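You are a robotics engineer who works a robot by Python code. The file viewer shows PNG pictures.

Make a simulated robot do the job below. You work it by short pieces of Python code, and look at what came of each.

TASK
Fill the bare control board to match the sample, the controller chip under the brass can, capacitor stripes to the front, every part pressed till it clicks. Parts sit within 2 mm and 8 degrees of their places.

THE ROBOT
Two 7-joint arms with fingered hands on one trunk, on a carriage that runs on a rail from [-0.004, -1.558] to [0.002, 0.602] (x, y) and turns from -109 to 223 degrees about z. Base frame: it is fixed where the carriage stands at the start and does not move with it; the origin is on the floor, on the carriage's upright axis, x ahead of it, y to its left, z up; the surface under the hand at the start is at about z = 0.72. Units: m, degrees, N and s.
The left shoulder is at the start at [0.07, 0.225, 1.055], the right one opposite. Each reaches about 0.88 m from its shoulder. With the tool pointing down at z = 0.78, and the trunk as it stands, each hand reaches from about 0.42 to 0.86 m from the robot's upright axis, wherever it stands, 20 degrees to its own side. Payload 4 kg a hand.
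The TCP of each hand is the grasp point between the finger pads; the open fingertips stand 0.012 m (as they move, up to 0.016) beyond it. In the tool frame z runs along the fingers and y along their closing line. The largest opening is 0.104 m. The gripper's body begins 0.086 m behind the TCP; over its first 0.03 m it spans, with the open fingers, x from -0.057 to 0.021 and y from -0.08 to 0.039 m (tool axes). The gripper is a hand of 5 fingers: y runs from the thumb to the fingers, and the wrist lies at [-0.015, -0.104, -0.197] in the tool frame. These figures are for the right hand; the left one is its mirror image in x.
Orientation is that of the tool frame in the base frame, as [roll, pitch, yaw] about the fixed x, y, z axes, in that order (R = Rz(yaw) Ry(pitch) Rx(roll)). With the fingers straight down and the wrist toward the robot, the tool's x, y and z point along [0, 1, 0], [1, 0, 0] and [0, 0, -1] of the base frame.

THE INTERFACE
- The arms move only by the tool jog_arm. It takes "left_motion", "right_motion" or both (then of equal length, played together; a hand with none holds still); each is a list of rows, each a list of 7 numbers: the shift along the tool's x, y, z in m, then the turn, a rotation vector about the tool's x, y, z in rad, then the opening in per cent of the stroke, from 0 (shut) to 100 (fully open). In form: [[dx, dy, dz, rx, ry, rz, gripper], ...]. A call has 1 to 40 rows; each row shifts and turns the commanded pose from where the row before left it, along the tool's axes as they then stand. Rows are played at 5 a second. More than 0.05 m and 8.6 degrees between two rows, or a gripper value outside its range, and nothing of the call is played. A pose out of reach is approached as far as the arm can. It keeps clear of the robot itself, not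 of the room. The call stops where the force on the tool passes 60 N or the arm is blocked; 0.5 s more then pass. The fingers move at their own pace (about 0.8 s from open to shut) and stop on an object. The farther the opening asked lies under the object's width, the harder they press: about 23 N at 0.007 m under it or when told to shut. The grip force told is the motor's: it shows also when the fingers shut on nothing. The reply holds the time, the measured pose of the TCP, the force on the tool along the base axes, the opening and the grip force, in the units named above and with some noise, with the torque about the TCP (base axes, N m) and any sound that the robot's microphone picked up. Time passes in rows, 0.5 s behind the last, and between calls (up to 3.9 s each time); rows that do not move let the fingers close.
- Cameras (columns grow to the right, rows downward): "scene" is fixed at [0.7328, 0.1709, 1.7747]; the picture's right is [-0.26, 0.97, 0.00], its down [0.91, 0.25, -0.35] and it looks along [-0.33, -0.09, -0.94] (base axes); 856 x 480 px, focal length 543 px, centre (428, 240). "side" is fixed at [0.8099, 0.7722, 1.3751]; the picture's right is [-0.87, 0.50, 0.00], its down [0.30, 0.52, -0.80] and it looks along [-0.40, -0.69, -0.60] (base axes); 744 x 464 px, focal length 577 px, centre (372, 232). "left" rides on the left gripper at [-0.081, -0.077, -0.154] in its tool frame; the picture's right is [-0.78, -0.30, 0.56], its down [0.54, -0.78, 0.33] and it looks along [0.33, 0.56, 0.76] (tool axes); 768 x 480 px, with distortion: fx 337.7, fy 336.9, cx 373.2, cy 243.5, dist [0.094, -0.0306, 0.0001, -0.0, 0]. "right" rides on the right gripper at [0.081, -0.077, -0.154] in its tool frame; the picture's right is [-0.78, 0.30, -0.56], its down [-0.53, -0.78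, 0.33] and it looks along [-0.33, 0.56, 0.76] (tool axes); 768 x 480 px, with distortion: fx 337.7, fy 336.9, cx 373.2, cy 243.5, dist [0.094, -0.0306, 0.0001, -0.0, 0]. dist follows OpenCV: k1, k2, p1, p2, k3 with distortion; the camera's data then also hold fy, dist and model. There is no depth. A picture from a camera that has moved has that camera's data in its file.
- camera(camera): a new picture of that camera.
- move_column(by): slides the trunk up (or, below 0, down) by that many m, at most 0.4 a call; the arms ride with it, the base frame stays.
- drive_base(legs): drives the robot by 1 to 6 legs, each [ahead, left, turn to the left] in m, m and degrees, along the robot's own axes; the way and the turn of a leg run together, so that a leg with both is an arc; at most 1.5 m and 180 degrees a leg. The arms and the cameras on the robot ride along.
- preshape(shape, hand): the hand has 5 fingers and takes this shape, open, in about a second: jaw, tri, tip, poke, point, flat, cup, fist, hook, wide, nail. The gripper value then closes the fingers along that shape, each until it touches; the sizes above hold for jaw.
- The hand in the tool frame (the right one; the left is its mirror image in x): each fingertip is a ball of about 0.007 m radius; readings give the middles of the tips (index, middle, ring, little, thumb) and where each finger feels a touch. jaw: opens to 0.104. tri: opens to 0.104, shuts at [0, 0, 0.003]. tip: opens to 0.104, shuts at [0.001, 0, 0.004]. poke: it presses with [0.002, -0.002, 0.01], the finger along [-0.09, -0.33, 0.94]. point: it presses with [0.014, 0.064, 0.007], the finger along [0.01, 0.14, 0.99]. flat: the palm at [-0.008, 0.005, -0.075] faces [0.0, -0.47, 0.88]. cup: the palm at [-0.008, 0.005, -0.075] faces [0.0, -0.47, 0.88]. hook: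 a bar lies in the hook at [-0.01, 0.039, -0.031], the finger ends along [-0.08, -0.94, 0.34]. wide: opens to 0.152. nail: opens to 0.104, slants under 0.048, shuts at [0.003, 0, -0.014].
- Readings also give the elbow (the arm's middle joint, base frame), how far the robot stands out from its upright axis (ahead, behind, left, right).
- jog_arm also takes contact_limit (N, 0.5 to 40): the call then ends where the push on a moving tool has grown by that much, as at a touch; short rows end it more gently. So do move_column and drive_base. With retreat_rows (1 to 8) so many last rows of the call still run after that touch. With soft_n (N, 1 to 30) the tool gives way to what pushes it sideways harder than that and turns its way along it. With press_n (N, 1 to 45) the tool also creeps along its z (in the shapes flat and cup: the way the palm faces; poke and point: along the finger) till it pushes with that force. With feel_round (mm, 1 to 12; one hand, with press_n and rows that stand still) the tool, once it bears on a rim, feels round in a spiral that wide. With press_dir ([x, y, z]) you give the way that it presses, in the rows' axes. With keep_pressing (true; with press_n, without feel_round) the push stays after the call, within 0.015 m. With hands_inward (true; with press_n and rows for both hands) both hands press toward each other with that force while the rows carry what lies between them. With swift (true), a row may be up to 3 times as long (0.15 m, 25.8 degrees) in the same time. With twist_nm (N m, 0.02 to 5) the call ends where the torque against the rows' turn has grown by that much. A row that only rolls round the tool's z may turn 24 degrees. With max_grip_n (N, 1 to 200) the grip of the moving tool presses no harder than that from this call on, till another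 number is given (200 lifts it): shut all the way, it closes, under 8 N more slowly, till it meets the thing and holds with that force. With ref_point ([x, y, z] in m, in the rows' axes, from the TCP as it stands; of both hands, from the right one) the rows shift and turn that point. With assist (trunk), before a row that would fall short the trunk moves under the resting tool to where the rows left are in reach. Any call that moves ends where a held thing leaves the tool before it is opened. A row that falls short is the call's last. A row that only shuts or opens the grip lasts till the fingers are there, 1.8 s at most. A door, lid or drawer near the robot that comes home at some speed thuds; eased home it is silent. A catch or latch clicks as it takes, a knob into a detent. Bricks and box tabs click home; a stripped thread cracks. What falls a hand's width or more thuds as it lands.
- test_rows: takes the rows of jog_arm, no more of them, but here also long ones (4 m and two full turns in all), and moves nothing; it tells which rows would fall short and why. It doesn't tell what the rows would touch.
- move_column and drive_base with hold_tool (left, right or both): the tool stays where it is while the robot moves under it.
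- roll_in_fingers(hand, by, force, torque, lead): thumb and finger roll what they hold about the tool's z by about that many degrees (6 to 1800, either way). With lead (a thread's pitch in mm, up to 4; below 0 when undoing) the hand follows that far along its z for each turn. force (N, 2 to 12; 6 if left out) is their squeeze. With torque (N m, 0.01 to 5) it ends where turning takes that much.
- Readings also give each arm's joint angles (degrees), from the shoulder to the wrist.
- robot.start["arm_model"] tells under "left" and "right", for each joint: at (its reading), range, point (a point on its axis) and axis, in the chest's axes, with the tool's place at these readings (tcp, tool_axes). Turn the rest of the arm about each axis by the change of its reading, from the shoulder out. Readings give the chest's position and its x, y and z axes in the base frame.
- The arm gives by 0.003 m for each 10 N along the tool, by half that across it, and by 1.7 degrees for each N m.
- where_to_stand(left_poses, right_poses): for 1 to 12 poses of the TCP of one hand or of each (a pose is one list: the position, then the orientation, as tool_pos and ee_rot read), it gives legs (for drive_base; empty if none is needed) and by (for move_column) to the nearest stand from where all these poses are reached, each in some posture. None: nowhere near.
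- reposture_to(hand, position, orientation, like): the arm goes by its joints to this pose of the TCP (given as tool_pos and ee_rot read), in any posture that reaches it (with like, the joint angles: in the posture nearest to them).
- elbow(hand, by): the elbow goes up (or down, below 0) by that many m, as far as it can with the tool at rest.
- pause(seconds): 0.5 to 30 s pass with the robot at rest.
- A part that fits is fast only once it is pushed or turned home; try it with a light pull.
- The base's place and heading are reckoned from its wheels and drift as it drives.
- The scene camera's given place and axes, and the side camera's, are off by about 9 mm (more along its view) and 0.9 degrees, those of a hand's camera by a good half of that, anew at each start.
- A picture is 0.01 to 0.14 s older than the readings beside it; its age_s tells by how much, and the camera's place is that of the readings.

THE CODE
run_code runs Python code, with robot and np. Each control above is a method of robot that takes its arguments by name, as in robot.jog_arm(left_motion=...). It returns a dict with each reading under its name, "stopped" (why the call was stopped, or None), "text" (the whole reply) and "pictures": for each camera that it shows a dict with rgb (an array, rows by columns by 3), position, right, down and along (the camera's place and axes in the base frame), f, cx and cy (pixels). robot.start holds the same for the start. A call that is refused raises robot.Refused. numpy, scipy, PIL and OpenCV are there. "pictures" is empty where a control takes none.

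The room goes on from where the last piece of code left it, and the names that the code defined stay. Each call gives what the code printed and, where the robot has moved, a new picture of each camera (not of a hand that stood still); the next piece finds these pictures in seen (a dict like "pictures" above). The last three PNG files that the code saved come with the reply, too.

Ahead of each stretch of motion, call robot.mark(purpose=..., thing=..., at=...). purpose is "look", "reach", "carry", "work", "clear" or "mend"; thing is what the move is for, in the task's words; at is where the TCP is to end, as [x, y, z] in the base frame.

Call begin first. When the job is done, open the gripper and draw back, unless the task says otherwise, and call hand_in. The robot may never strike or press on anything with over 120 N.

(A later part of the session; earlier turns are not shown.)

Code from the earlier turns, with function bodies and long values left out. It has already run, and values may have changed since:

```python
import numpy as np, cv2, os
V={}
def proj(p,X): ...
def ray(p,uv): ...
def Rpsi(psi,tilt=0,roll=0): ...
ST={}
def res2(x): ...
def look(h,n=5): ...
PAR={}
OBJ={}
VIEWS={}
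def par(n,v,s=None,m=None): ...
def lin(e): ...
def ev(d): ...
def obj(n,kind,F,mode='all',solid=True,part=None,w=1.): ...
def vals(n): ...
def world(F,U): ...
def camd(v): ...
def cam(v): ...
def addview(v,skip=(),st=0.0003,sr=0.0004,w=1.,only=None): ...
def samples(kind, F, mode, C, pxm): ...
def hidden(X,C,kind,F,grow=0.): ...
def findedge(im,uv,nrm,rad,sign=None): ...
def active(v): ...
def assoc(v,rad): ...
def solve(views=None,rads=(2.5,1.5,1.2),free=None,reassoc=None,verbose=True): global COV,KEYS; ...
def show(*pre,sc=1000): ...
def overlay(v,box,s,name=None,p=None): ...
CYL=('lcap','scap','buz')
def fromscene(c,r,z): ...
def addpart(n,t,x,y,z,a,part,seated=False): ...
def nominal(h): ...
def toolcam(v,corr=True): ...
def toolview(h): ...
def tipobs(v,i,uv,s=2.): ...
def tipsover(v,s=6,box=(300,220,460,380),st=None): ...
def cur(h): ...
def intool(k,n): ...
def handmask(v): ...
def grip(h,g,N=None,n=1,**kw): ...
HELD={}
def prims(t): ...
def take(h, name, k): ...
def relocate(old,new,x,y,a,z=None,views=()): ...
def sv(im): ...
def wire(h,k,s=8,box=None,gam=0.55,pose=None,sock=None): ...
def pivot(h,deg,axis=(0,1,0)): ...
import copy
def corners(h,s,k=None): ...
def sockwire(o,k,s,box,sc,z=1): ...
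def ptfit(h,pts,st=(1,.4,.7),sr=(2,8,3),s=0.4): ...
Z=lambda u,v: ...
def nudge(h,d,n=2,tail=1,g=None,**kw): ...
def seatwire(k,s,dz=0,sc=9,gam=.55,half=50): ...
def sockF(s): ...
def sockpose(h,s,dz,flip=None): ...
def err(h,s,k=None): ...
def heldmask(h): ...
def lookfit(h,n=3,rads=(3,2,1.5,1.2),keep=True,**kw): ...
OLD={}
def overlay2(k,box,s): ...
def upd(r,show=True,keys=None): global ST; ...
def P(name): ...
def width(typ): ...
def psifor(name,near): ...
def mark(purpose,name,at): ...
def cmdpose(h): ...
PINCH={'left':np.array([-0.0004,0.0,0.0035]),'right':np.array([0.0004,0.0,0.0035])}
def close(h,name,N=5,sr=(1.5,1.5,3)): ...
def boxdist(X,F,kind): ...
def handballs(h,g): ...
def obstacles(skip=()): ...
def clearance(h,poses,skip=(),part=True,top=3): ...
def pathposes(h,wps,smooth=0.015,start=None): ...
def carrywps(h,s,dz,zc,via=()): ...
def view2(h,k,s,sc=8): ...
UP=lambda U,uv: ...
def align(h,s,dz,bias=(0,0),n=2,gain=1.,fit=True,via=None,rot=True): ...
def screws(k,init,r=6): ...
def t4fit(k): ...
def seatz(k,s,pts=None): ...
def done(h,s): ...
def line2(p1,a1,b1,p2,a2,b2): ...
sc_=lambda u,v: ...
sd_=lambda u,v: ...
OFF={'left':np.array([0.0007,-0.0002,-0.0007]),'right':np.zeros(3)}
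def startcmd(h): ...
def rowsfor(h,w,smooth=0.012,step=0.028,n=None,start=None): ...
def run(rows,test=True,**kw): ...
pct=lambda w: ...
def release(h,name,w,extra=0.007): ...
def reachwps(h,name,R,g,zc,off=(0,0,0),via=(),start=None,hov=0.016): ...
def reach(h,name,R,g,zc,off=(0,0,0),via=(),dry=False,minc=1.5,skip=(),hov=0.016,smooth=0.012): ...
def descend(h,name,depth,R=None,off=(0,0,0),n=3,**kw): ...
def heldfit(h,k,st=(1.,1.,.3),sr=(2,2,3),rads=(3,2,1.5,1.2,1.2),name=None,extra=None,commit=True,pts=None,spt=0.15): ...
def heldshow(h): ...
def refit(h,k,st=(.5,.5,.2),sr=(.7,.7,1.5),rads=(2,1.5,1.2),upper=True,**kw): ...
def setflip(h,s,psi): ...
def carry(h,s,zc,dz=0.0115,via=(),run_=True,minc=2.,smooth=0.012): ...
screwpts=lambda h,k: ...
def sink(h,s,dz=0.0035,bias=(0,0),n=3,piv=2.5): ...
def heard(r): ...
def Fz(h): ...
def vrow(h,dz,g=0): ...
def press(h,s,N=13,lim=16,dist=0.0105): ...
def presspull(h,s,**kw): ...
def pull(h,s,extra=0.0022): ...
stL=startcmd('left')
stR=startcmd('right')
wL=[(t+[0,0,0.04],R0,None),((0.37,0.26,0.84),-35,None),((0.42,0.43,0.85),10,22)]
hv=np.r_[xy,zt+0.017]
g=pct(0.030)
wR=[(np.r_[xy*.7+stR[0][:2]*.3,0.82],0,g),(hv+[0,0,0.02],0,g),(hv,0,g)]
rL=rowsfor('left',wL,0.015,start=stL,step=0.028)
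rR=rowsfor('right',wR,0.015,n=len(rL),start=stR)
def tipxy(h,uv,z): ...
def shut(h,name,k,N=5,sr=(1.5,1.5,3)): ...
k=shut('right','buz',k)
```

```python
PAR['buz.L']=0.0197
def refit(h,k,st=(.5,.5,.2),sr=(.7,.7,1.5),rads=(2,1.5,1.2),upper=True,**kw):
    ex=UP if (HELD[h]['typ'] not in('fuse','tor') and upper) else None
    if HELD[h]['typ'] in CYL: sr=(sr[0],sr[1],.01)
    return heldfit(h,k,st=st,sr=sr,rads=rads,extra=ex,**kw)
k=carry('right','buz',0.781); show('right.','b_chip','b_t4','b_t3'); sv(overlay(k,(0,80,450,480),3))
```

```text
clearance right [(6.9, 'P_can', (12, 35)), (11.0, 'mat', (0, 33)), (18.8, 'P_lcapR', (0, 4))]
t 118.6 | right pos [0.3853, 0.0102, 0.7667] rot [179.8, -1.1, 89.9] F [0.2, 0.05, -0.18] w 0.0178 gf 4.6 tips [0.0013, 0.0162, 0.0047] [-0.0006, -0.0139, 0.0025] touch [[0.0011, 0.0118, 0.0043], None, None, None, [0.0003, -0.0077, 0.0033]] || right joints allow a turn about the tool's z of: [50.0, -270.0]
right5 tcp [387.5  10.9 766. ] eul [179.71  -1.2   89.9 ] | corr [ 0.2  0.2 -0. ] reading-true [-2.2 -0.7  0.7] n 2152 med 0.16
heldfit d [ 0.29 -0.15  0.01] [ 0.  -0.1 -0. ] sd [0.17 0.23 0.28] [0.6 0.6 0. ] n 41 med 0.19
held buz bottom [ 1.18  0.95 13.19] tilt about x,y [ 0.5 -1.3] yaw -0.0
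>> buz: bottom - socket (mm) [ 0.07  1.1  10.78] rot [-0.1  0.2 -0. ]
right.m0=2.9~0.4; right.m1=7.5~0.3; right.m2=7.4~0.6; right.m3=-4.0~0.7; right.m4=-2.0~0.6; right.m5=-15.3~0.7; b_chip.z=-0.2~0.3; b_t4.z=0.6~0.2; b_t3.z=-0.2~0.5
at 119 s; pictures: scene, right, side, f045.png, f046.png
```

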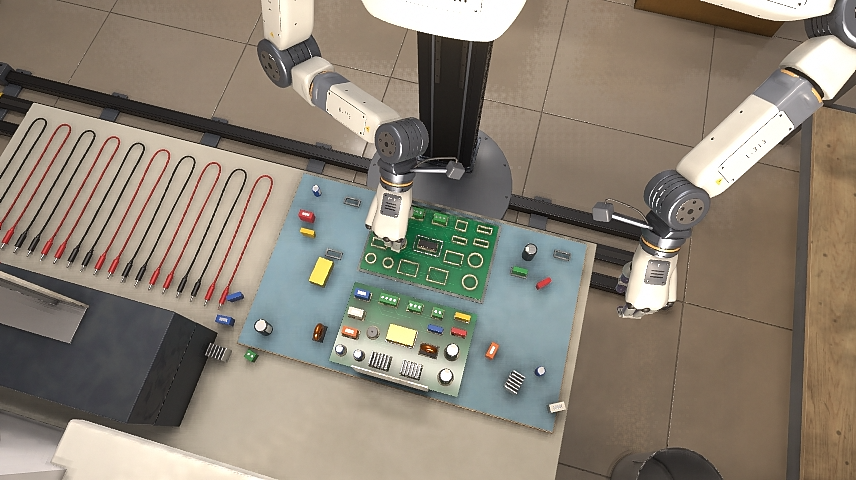

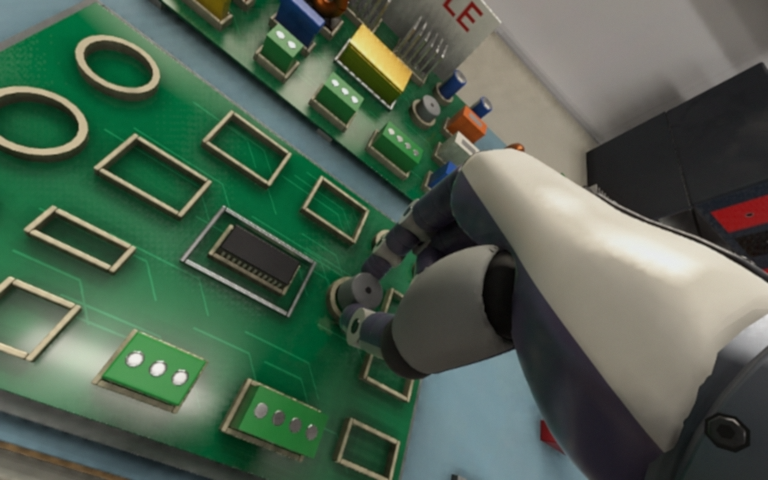

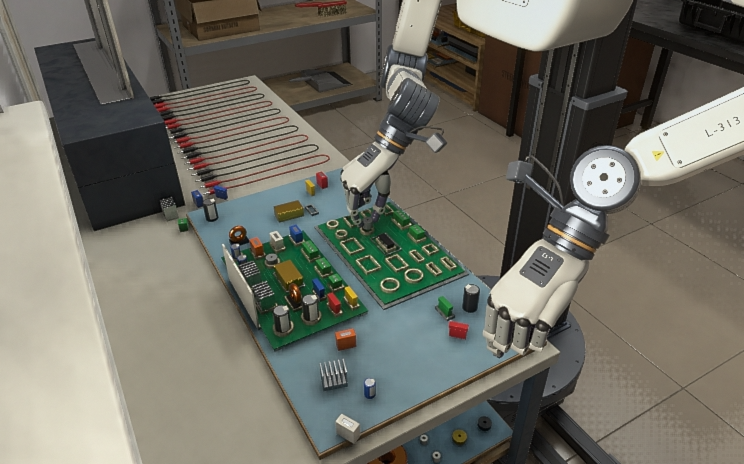

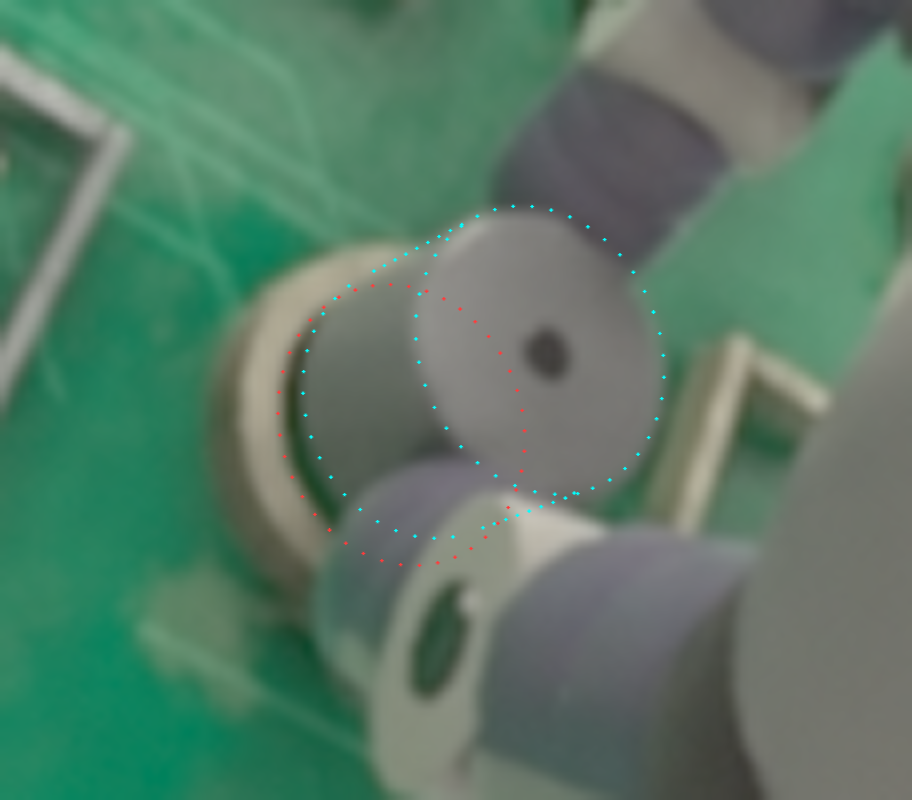

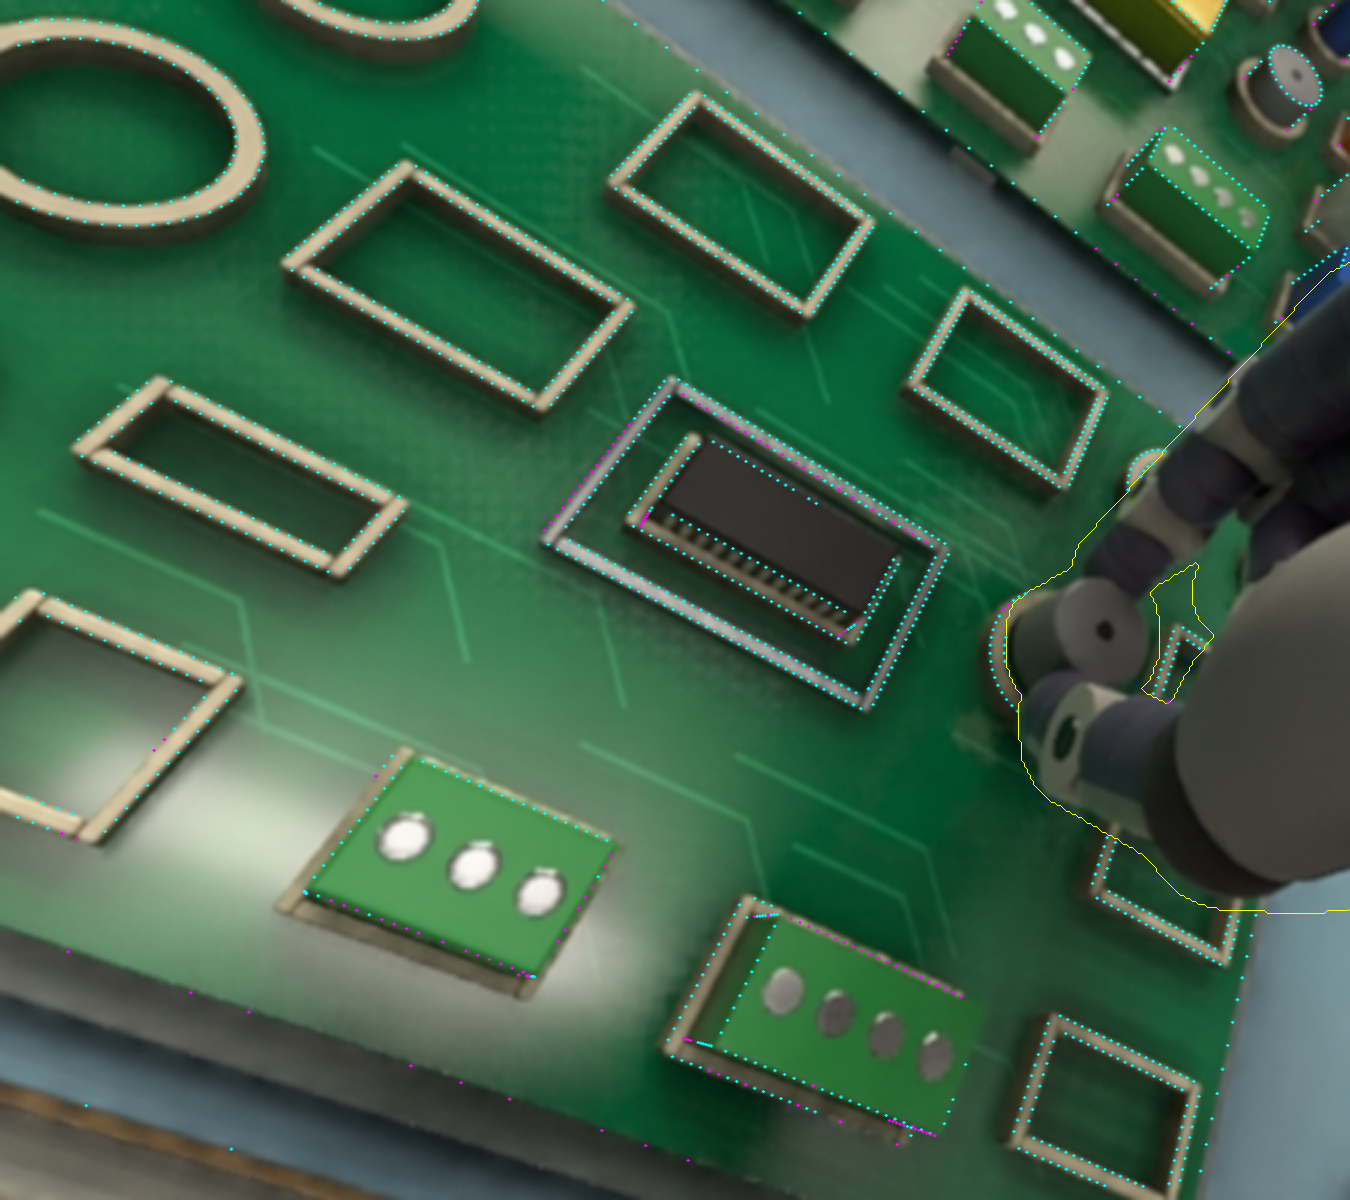

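```python
def seatwire(k,s,dz=0,sc=9,gam=.55,half=50,dxy=(0,0)):
    p=cam(k); F=vals('B_'+s); c=proj(p,F[:3]+[0,0,F[6]/2]).astype(int); x0,y0=int(np.clip(c[0]-half,0,V[k]['rgb'].shape[1]-2*half)),int(np.clip(c[1]-half,0,V[k]['rgb'].shape[0]-2*half))
    o=cv2.resize((255*(V[k]['f32'][y0:y0+2*half,x0:x0+2*half]/255)**gam).astype(np.float32),None,fx=sc,fy=sc,interpolation=cv2.INTER_CUBIC); o=np.clip(o,0,255).astype(np.uint8)
    for n in ['B_'+s,'B_'+s+'.top']:
        if n in OBJ:
            F=vals(n); F[2]+=dz-PAR[f'b_{s}.z']; F[:2]+=dxy; U,T=samples(OBJ[n]['kind'],F,'nobot',p['position'],0.0006)
            for u in proj(p,world(F,U)): cv2.circle(o,tuple(np.round(((u-[x0,y0]+.5)*sc-.5)*16).astype(int)),18,(0,255,255),-1,cv2.LINE_AA,4)
    return o
sv(np.hstack([seatwire(k,'chip',0,sc=8,half=58),seatwire(k,'chip',0.0015,sc=8,half=58)]))
kd=look('side',6); addview(kd,w=0.7); OLD[kd]=VIEWS.pop(kd)
sv(np.hstack([seatwire(kd,'chip',0,sc=18,half=22,gam=.8),seatwire(kd,'chip',0.0015,sc=18,half=22,gam=.8)]))
```

```text
at 119 s; pictures: f047.png, f048.png
```

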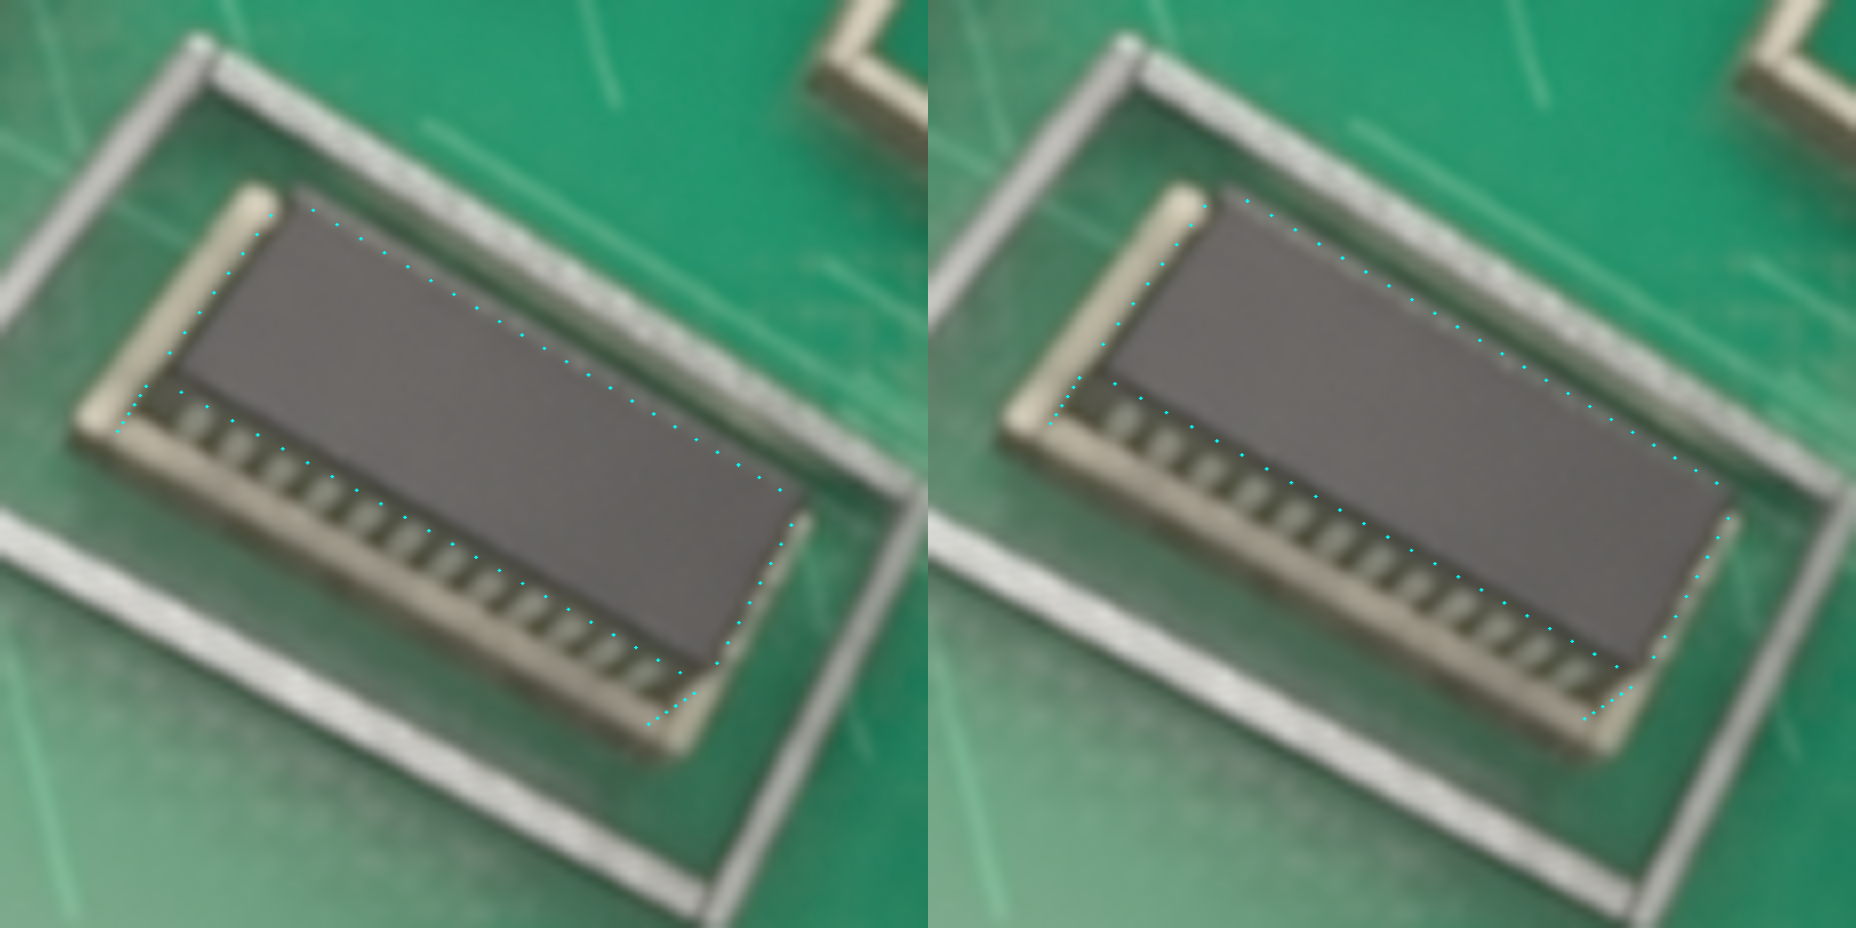

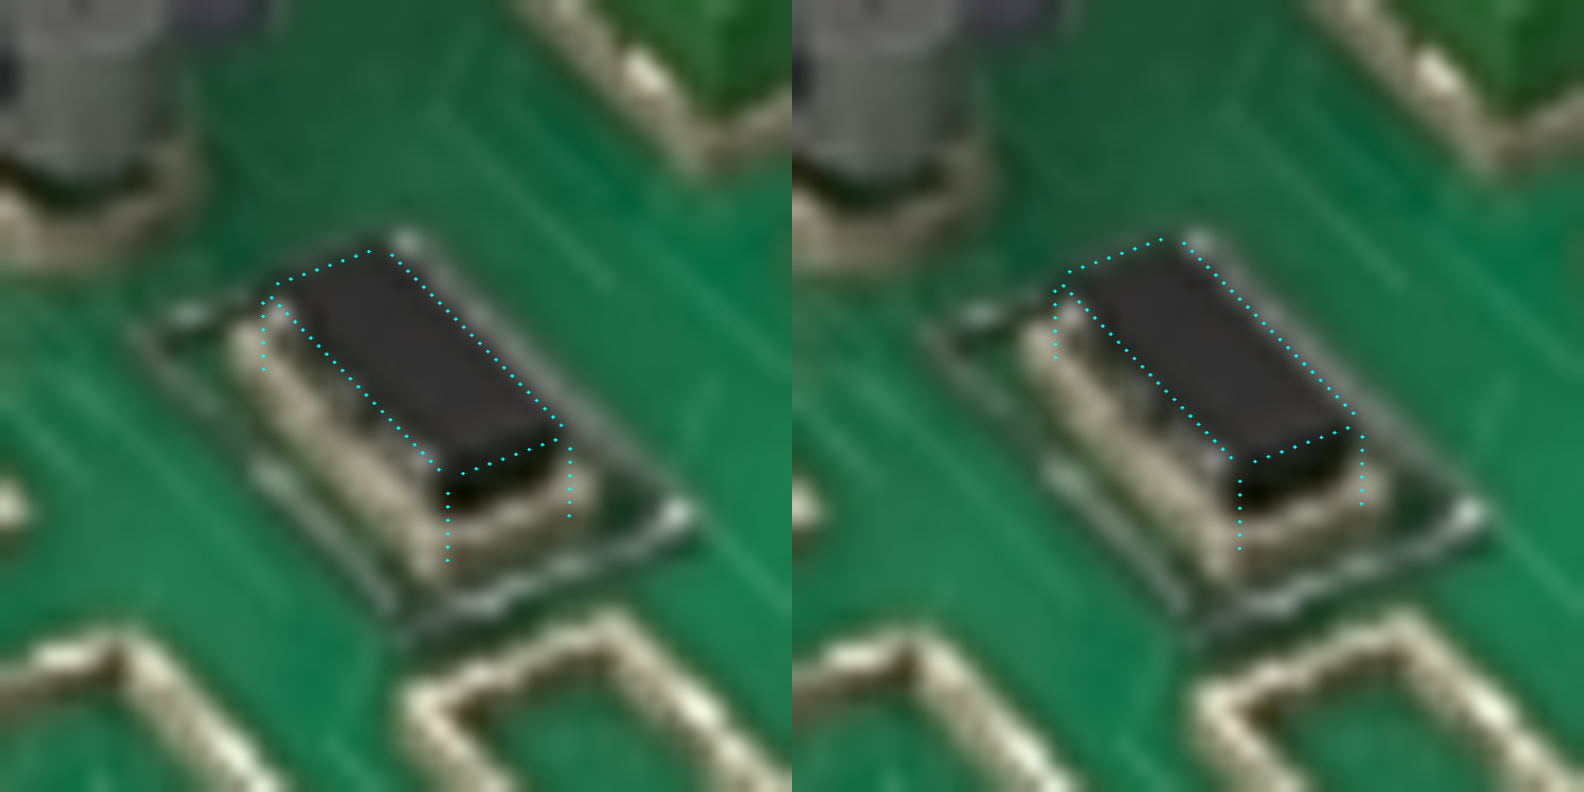

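```python
OFF['right']=np.array([-0.0017,-0.0009,0.0002])
k=align('right','buz',0.0075,n=2,gain=0.85)
```

```text
t 119.5 | right pos [0.3872, 0.0092, 0.7623] rot [179.3, -1.2, 89.9] F [0.11, -0.18, -0.35] w 0.0168 gf 5.1 tips [0.0013, 0.0162, 0.0047] [0.0017, -0.0149, 0.0038] touch [[0.0018, 0.0115, 0.0037], None, None, None, [0.0015, -0.0089, 0.0029]] || right joints allow a turn about the tool's z of: [50.0, -270.0]
right6 tcp [388.1   9.8 763.6] eul [179.25  -1.33  89.92] | corr [ 1.3  0.4 -0.4] reading-true [-0.9 -0.6 -1.3] n 2151 med 0.16
heldfit d [ 0.55 -0.27  0.08] [-0.3 -0.5 -0. ] sd [0.12 0.17 0.14] [0.6 0.6 0. ] n 47 med 0.3
held buz bottom [ 1.64  0.72 13.28] tilt about x,y [ 0.2 -1.8] yaw 0.0
>> buz: bottom - socket (mm) [0.63 0.55 8.31] rot [-0.5 -0.5 -0. ]
at 120 s; pictures: scene, side, f049.png
```

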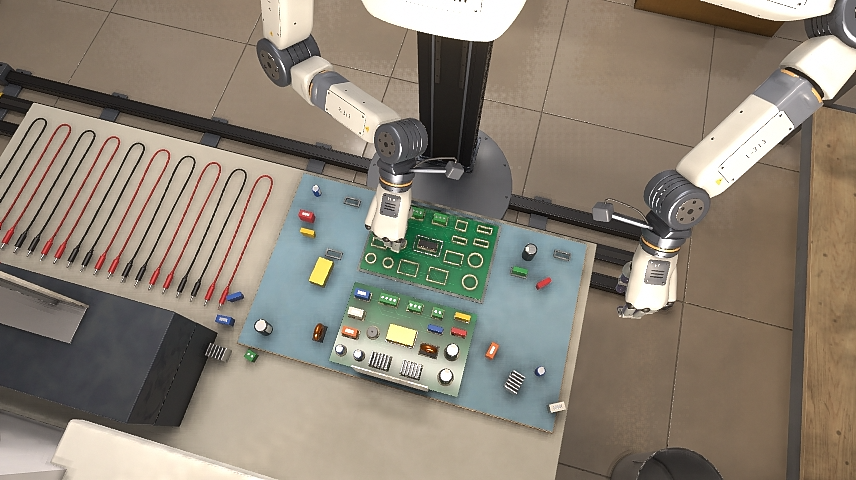

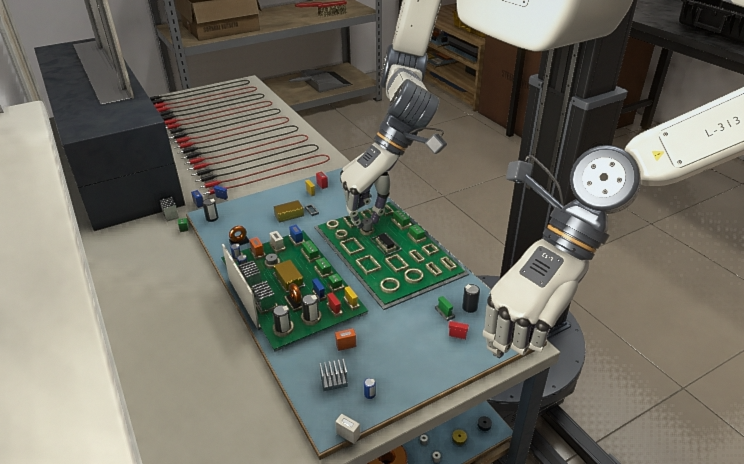

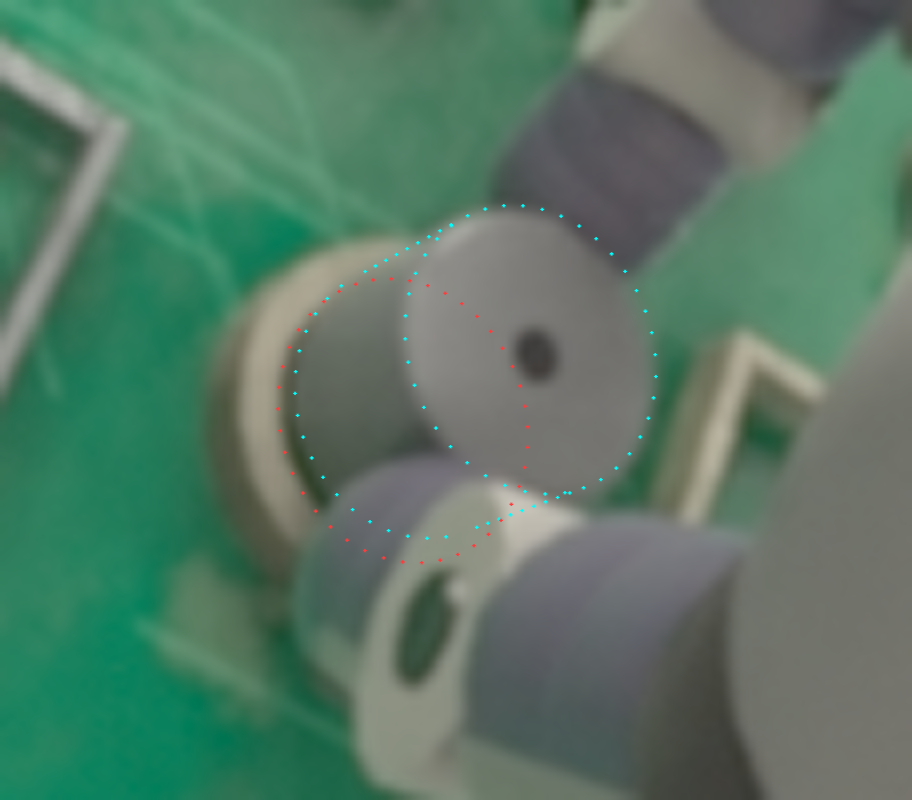

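```python
k=sink('right','buz',dz=0.0045,n=4,bias=(0.1,0.05))
```

```text
t 120.8 | right pos [0.3859, 0.0093, 0.76] rot [179.3, -1.2, 89.9] F [1.06, 0.22, 2.06] w 0.018 gf 5.4 tips [0.0013, 0.0162, 0.0047] [0.0014, -0.0136, 0.003] touch [[0.001, 0.012, 0.0037], None, None, None, [0.0003, -0.0077, 0.0036]] || right joints allow a turn about the tool's z of: [50.0, -270.0]
right7 tcp [387.2   9.6 759.8] eul [179.23  -1.32  89.9 ] | corr [0.4 0.6 0.2] reading-true [-1.3 -0.3  0.2] n 2146 med 0.17
heldfit d [-0.72  0.29 -0.31] [0.3 2.4 0. ] sd [0.18 0.22 0.26] [0.9 1.1 0. ] n 36 med 0.23
held buz bottom [ 1.32  0.96 12.89] tilt about x,y [0.5 0.5] yaw -0.0
>> buz: bottom - socket (mm) [-0.09 -0.01  4.9 ] rot [ 1.9 -0.3 -0. ]
at 121 s; pictures: scene, right, side, f050.png
```

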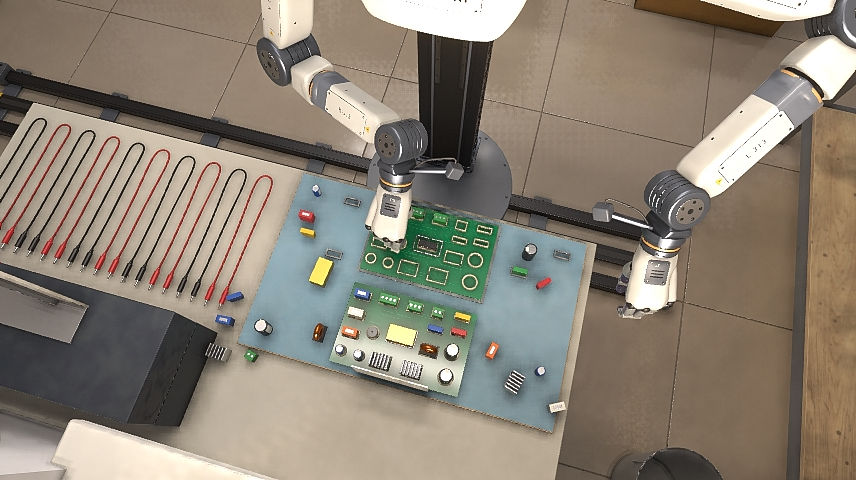

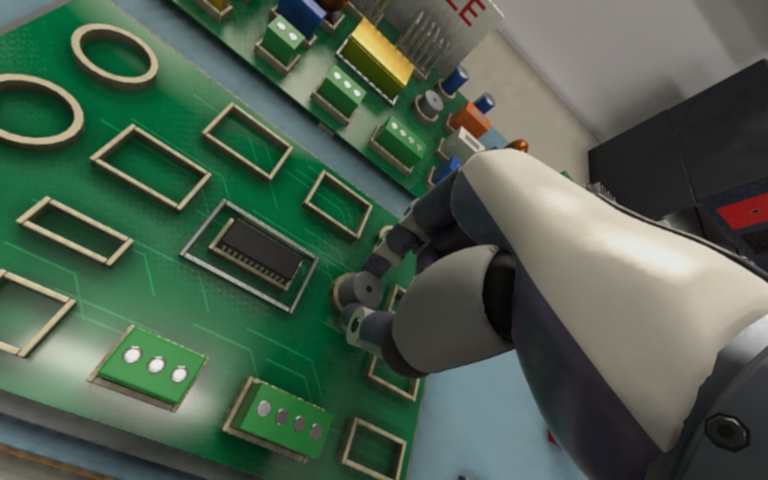

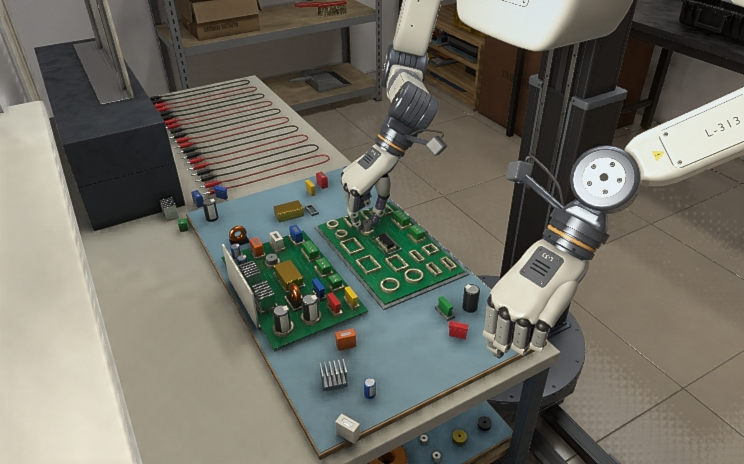

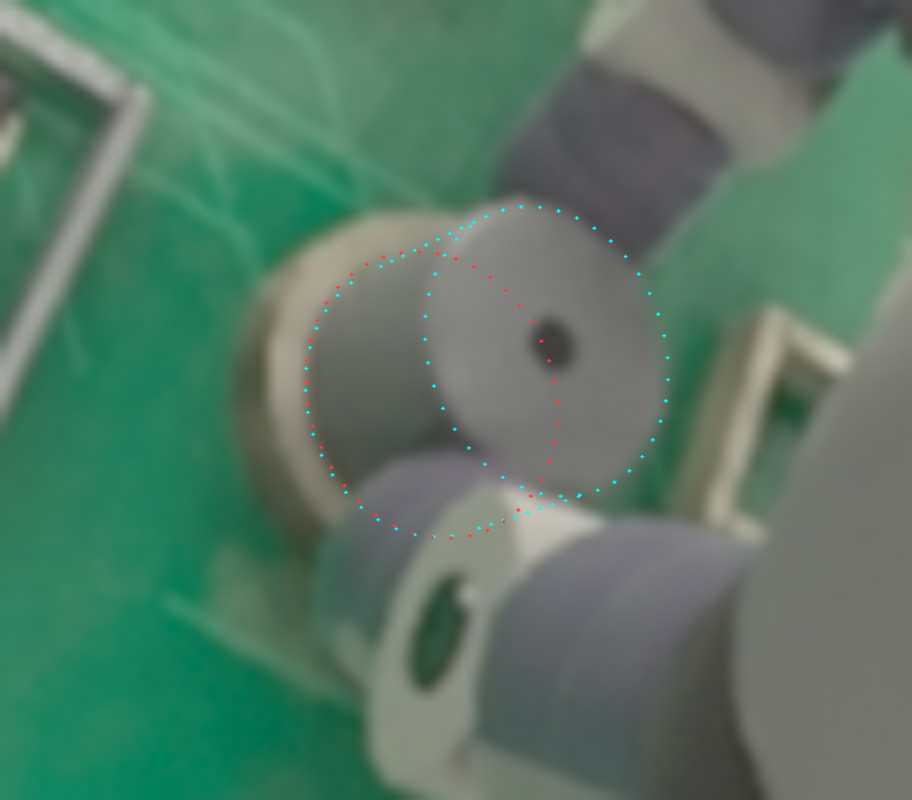

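```python
def darkspot(k,uv,r=4.5):
    im=V[k]['f32'].mean(2); u,v=uv
    for it in range(4):
        yy,xx=np.mgrid[int(v)-8:int(v)+9,int(u)-8:int(u)+9]; g=im[yy,xx]; m=np.hypot(xx-u,yy-v); hi=np.median(g[(m>r)&(m<r+2)]); w=np.clip((hi-g)/hi-0.1,0,1)*(m<r+.5); u,v=(w*xx).sum()/w.sum(),(w*yy).sum()/w.sum()
    return np.array([u,v])
for kk in ['right4','right5','right6','right7']: print(kk,np.round(darkspot(kk,(368,289.5)),2),np.round(toolcam(kk)[0]*1000,1))
HB=copy.deepcopy(HELD['right'])
hole=np.array([[0,0,PAR['buz.H']+0.0006]])
for z in (0.0132,0.0125,0.0118):
    HELD['right']=copy.deepcopy(HB); HELD['right']['p'][2]=z
    heldfit('right',k,st=(1,1,.05),sr=(2,4,.01),rads=(2,1.5,1.2),extra=UP,pts=(hole,darkspot(k,(368,289))[None]),spt=0.2); err('right','buz')
sv(view2('right',k,'buz',10))
```

```text
right4 [368.62 289.54] [ 556.4 -184.1  748.4]
right5 [368.02 289.91] [387.5  10.9 766. ]
right6 [366.63 290.02] [388.1   9.8 763.6]
right7 [368.73 288.72] [387.2   9.6 759.8]
heldfit d [-0.19  0.18 -0.  ] [ 0.5 -0.6  0. ] sd [0.14 0.16 0.05] [1.4 1.1 0. ] n 38 med 0.24
held buz bottom [ 1.03  1.05 13.22] tilt about x,y [ 1.  -0.1] yaw 0.0
>> buz: bottom - socket (mm) [ 0.01 -0.3   4.57] rot [ 1.2  0.2 -0. ]
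heldfit d [ 0.17 -0.22  0.  ] [ 0.5 -0.4 -0. ] sd [0.14 0.17 0.05] [1.4 1.1 0. ] n 38 med 0.18
held buz bottom [ 1.42  0.66 12.52] tilt about x,y [1.1 0.1] yaw 0.0
>> buz: bottom - socket (mm) [-0.4   0.08  5.28] rot [ 1.4  0.3 -0. ]
heldfit d [ 0.53 -0.62  0.  ] [ 0.7 -0.3 -0. ] sd [0.15 0.18 0.05] [1.3 1.  0. ] n 38 med 0.13
held buz bottom [ 1.8   0.25 11.82] tilt about x,y [1.2 0.2] yaw 0.0
>> buz: bottom - socket (mm) [-0.82  0.44  5.98] rot [ 1.5  0.4 -0. ]
at 121 s; pictures: f051.png
```

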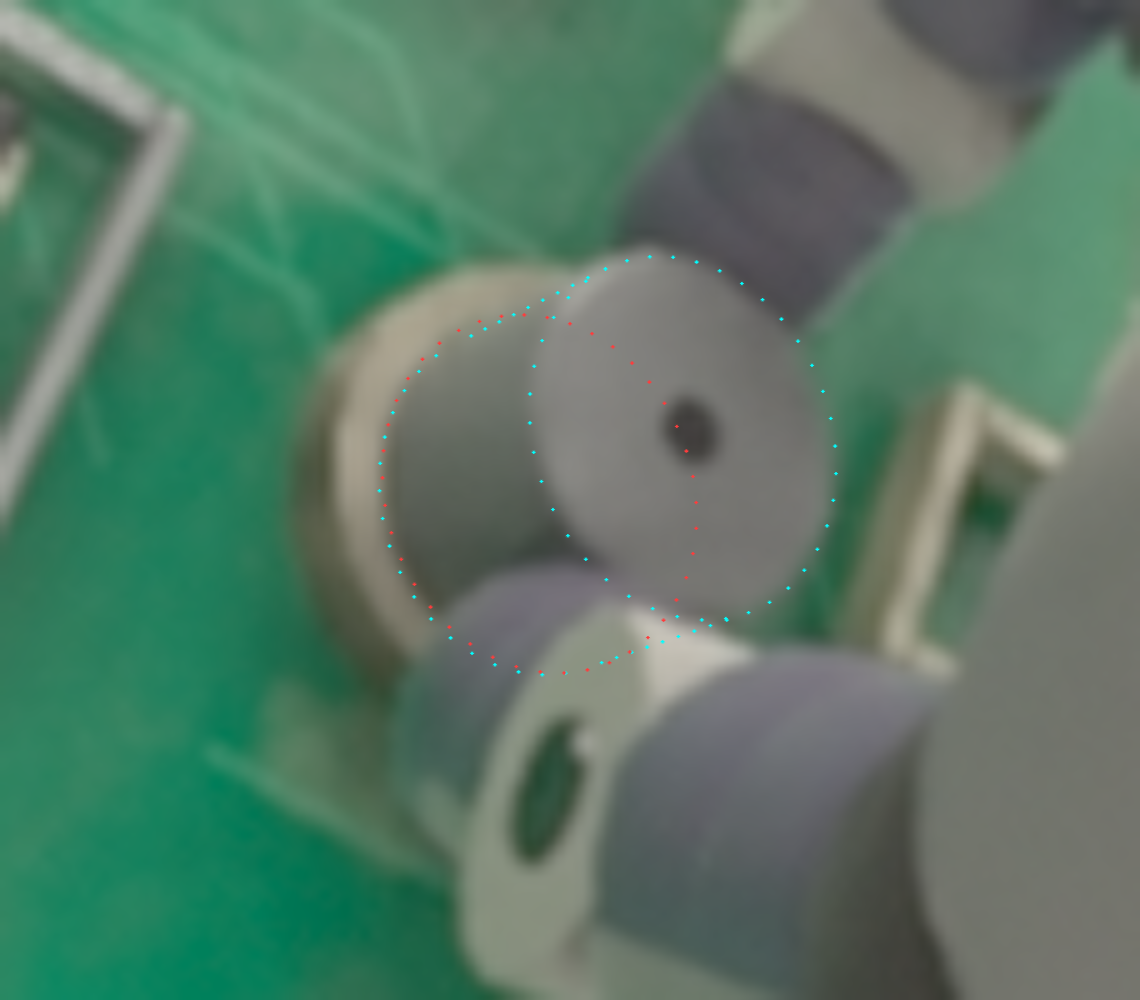

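```python
HELD['right']=copy.deepcopy(HB)
nudge('right',[0.0009,-0.0002,0],n=2,tail=2); k=lookfit('right',keep=False); print(darkspot(k,(368,289.5)))
```

```text
t 121.7 | right pos [0.3859, 0.0093, 0.7603] rot [179.3, -1.2, 89.9] F [0.74, 0.73, 0.65] w 0.018 gf 5.3 tips [0.0013, 0.0162, 0.0047] [-0.0005, -0.014, 0.0033] touch [[0.0012, 0.0113, 0.0049], None, None, None, [-0.0007, -0.0083, 0.0027]] || right joints allow a turn about the tool's z of: [50.0, -270.0]
right8 tcp [387.2   9.6 760.1] eul [179.26  -1.32  89.9 ] | corr [0.4 0.6 0.2] reading-true [-1.3 -0.3  0.2] n 2176 med 0.17
[368.48503264 288.97544802]
at 122 s; pictures: scene, side
```

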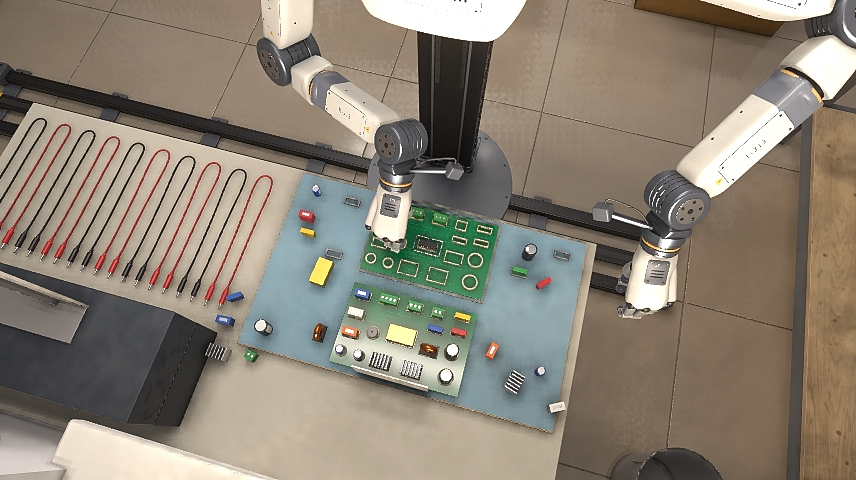

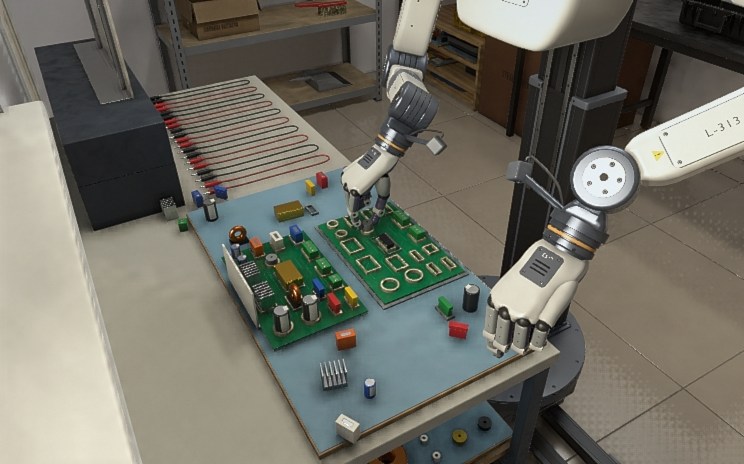

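```python
R=cur('right')[1]; v=[float(x) for x in R.T@np.array([0.0007,0,-0.0003])]
run({'right':[v+[0,0,0,0],[0]*7,[0]*7]+[[0]*6+[g] for g in (17,21,25)]},test=False)
HELD.pop('right'); k=lookfit('right',keep=False); sv(np.hstack([seatwire(k,'buz',0.0,sc=9,half=45),seatwire(k,'buz',0.002,sc=9,half=45)]))
```

```text
t 123.6 | right pos [0.3871, 0.0084, 0.7584] rot [179.3, -1.2, 89.9] F [-0.1, -0.07, -0.34] w 0.0259 gf 0.1 tips [0.0008, 0.0203, 0.0043] [0.0, -0.0196, 0.0031] touch None || right joints allow a turn about the tool's z of: [50.0, -270.0]
right9 tcp [388.5   8.9 759.1] eul [179.26  -1.3   89.91] | corr [ 0.4  0.4 -0.8] reading-true [-1.4 -0.5 -0.7] n 2189 med 0.17
at 124 s; pictures: scene, right, side, f052.png
```

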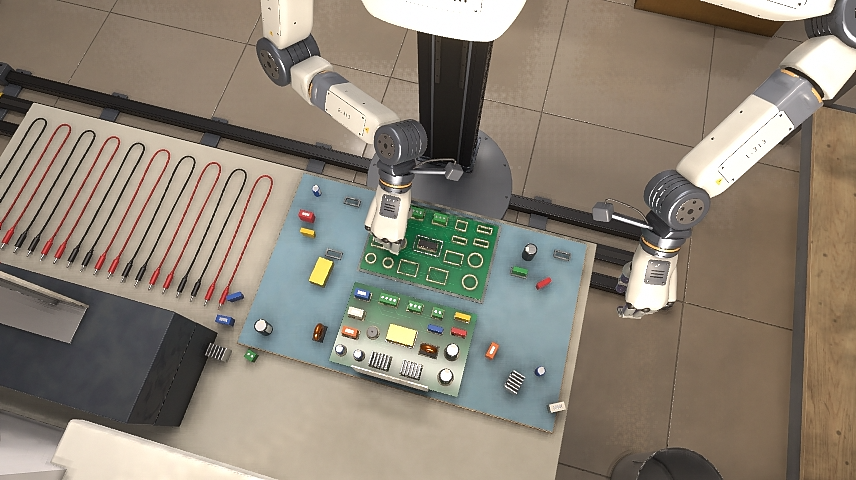

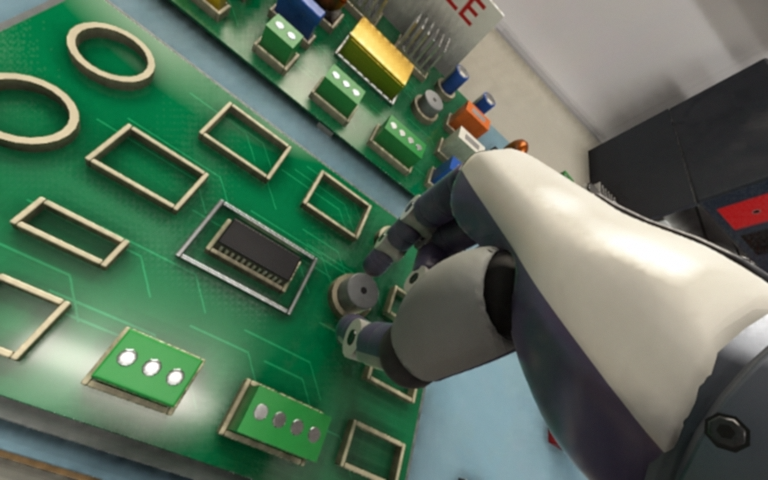

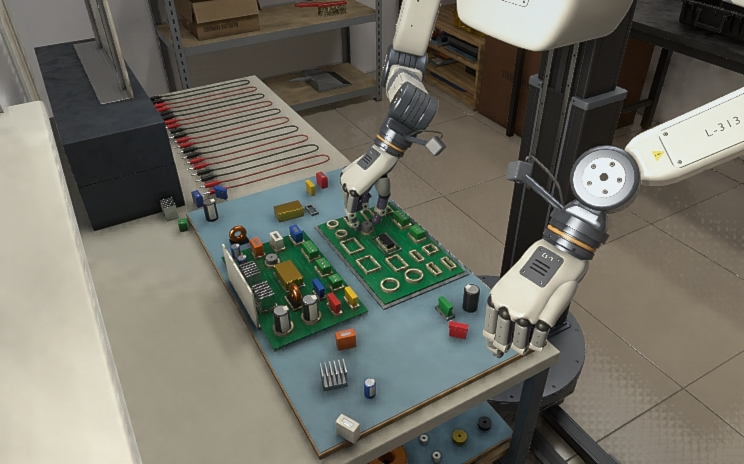

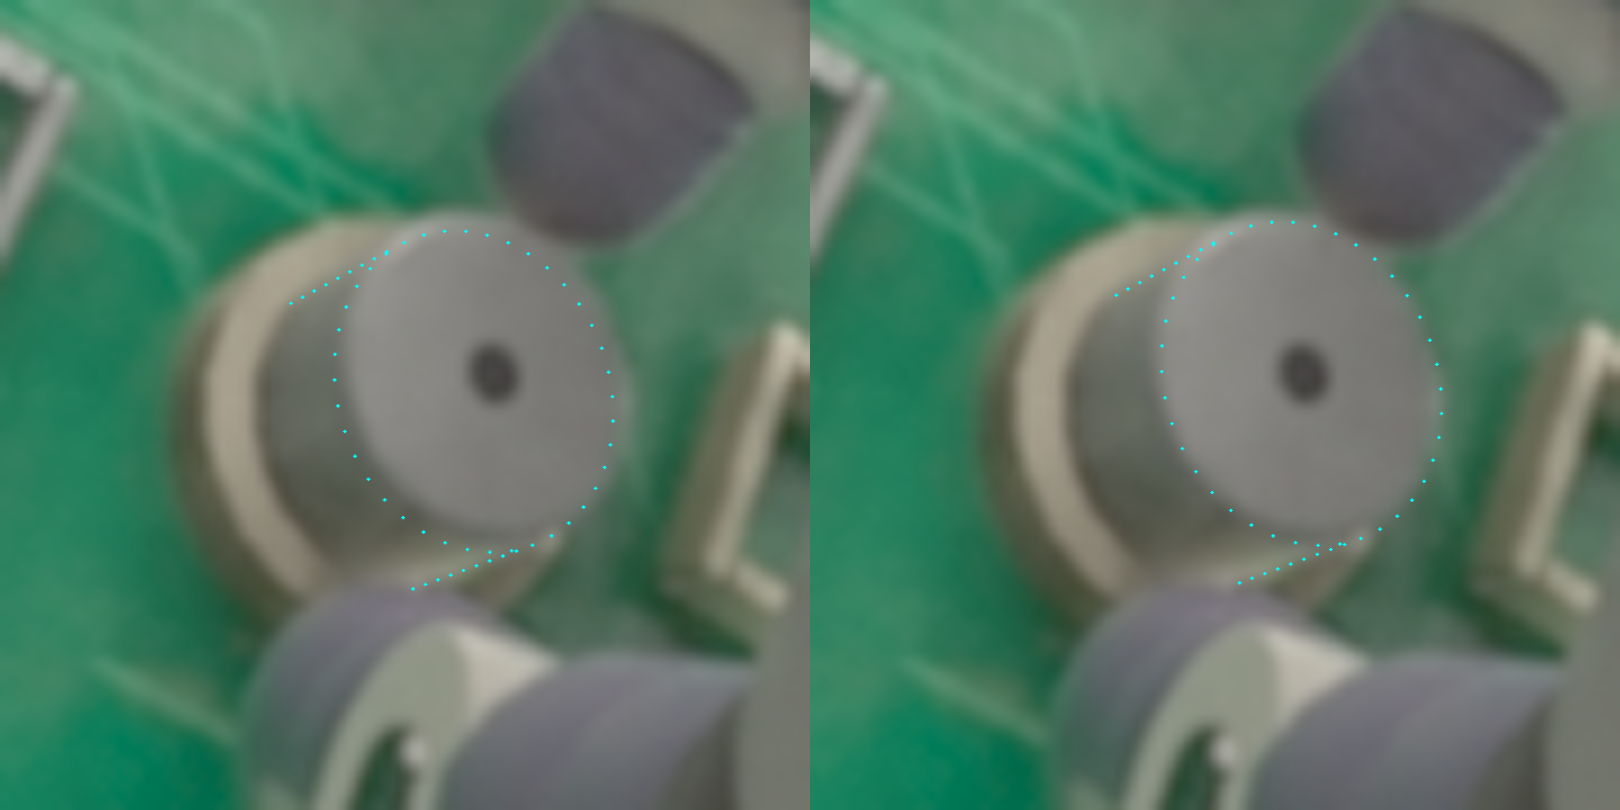

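```python
import inspect
print(ST['text'])
k=lookfit('right',keep=False)
sv(V[k]['rgb']); sv(seatwire(k,'buz',0.002,sc=7,half=55))
r=robot.camera(camera='scene'); sv(cv2.resize(r['pictures']['scene']['rgb'],None,fx=1.8,fy=1.8,interpolation=cv2.INTER_CUBIC))
print(sockF('buz'), vals('B_buz'))
```

```text
t: 123.6
left_tool_pos: [0.4214, 0.4303, 0.8477]
left_ee_rot: [-179.9, 0.5, 99.5]
left_ft_force: [0.0, 0.3, 0.7]
left_mean force: [-0.17, -0.03, -0.13]
left_ft_torque: [-0.01, -0.01, 0.02]
left_gripper_width: 0.0205
left_grasp_force: 0.2
left_shape: tip
left_fingertips: [[-0.0005, 0.0186, 0.0039], [0.0086, -0.0034, -0.0473], [0.0253, -0.0071, -0.0545], [0.0358, -0.0079, -0.0615], [0.0007, -0.0186, 0.0045]]
left_joint angles: [-22.0, 89.7, -15.4, 118.6, 26.9, -37.4, 74.1]
left_elbow: [0.0875, 0.5637, 1.22]
right_tool_pos: [0.3871, 0.0084, 0.7584]
right_ee_rot: [179.3, -1.2, 89.9]
right_ft_force: [-0.6, 0.9, -0.2]
right_mean force: [-0.1, -0.07, -0.34]
right_ft_torque: [0.01, 0.04, 0.02]
right_gripper_width: 0.0259
right_grasp_force: 0.1
right_shape: tip
right_fingertips: [[0.0008, 0.0203, 0.0043], [-0.0076, -0.0042, -0.0523], [-0.0244, -0.0062, -0.0596], [-0.0373, -0.0067, -0.0664], [0.0, -0.0196, 0.0031]]
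right_joint angles: [7.5, 13.2, -58.3, 110.2, -18.6, -82.6, 60.3]
right_elbow: [0.1255, -0.2875, 0.9013]
right joints allow a turn about the tool's z of: [50.0, -270.0]
trunk travel left (down, up): [-0.729, 0.211]
robot x, y, heading: [0.0028, 0.0016, -0.2]
stands out: [0.467, 0.228, 0.822, 1.779]
chest position: [0.0007, 0.0002, 1.2343]
chest axes: [[1.0, 0.0, 0.0], [0.0, 1.0, 0.0], [0.0, 0.0, 1.0]]
right10 tcp [388.5   8.9 759.1] eul [179.26  -1.3   89.91] | corr [ 0.4  0.4 -0.8] reading-true [-1.4 -0.5 -0.7] n 2188 med 0.17
[0.38840021 0.01123999 0.74205782 1.56973971 0.01933131 0.01933131
 0.01547997] [0.38840021 0.01123999 0.74205782 1.56973971 0.01933131 0.01933131
 0.01547997]
at 124 s; pictures: f053.png, f054.png, f055.png
```

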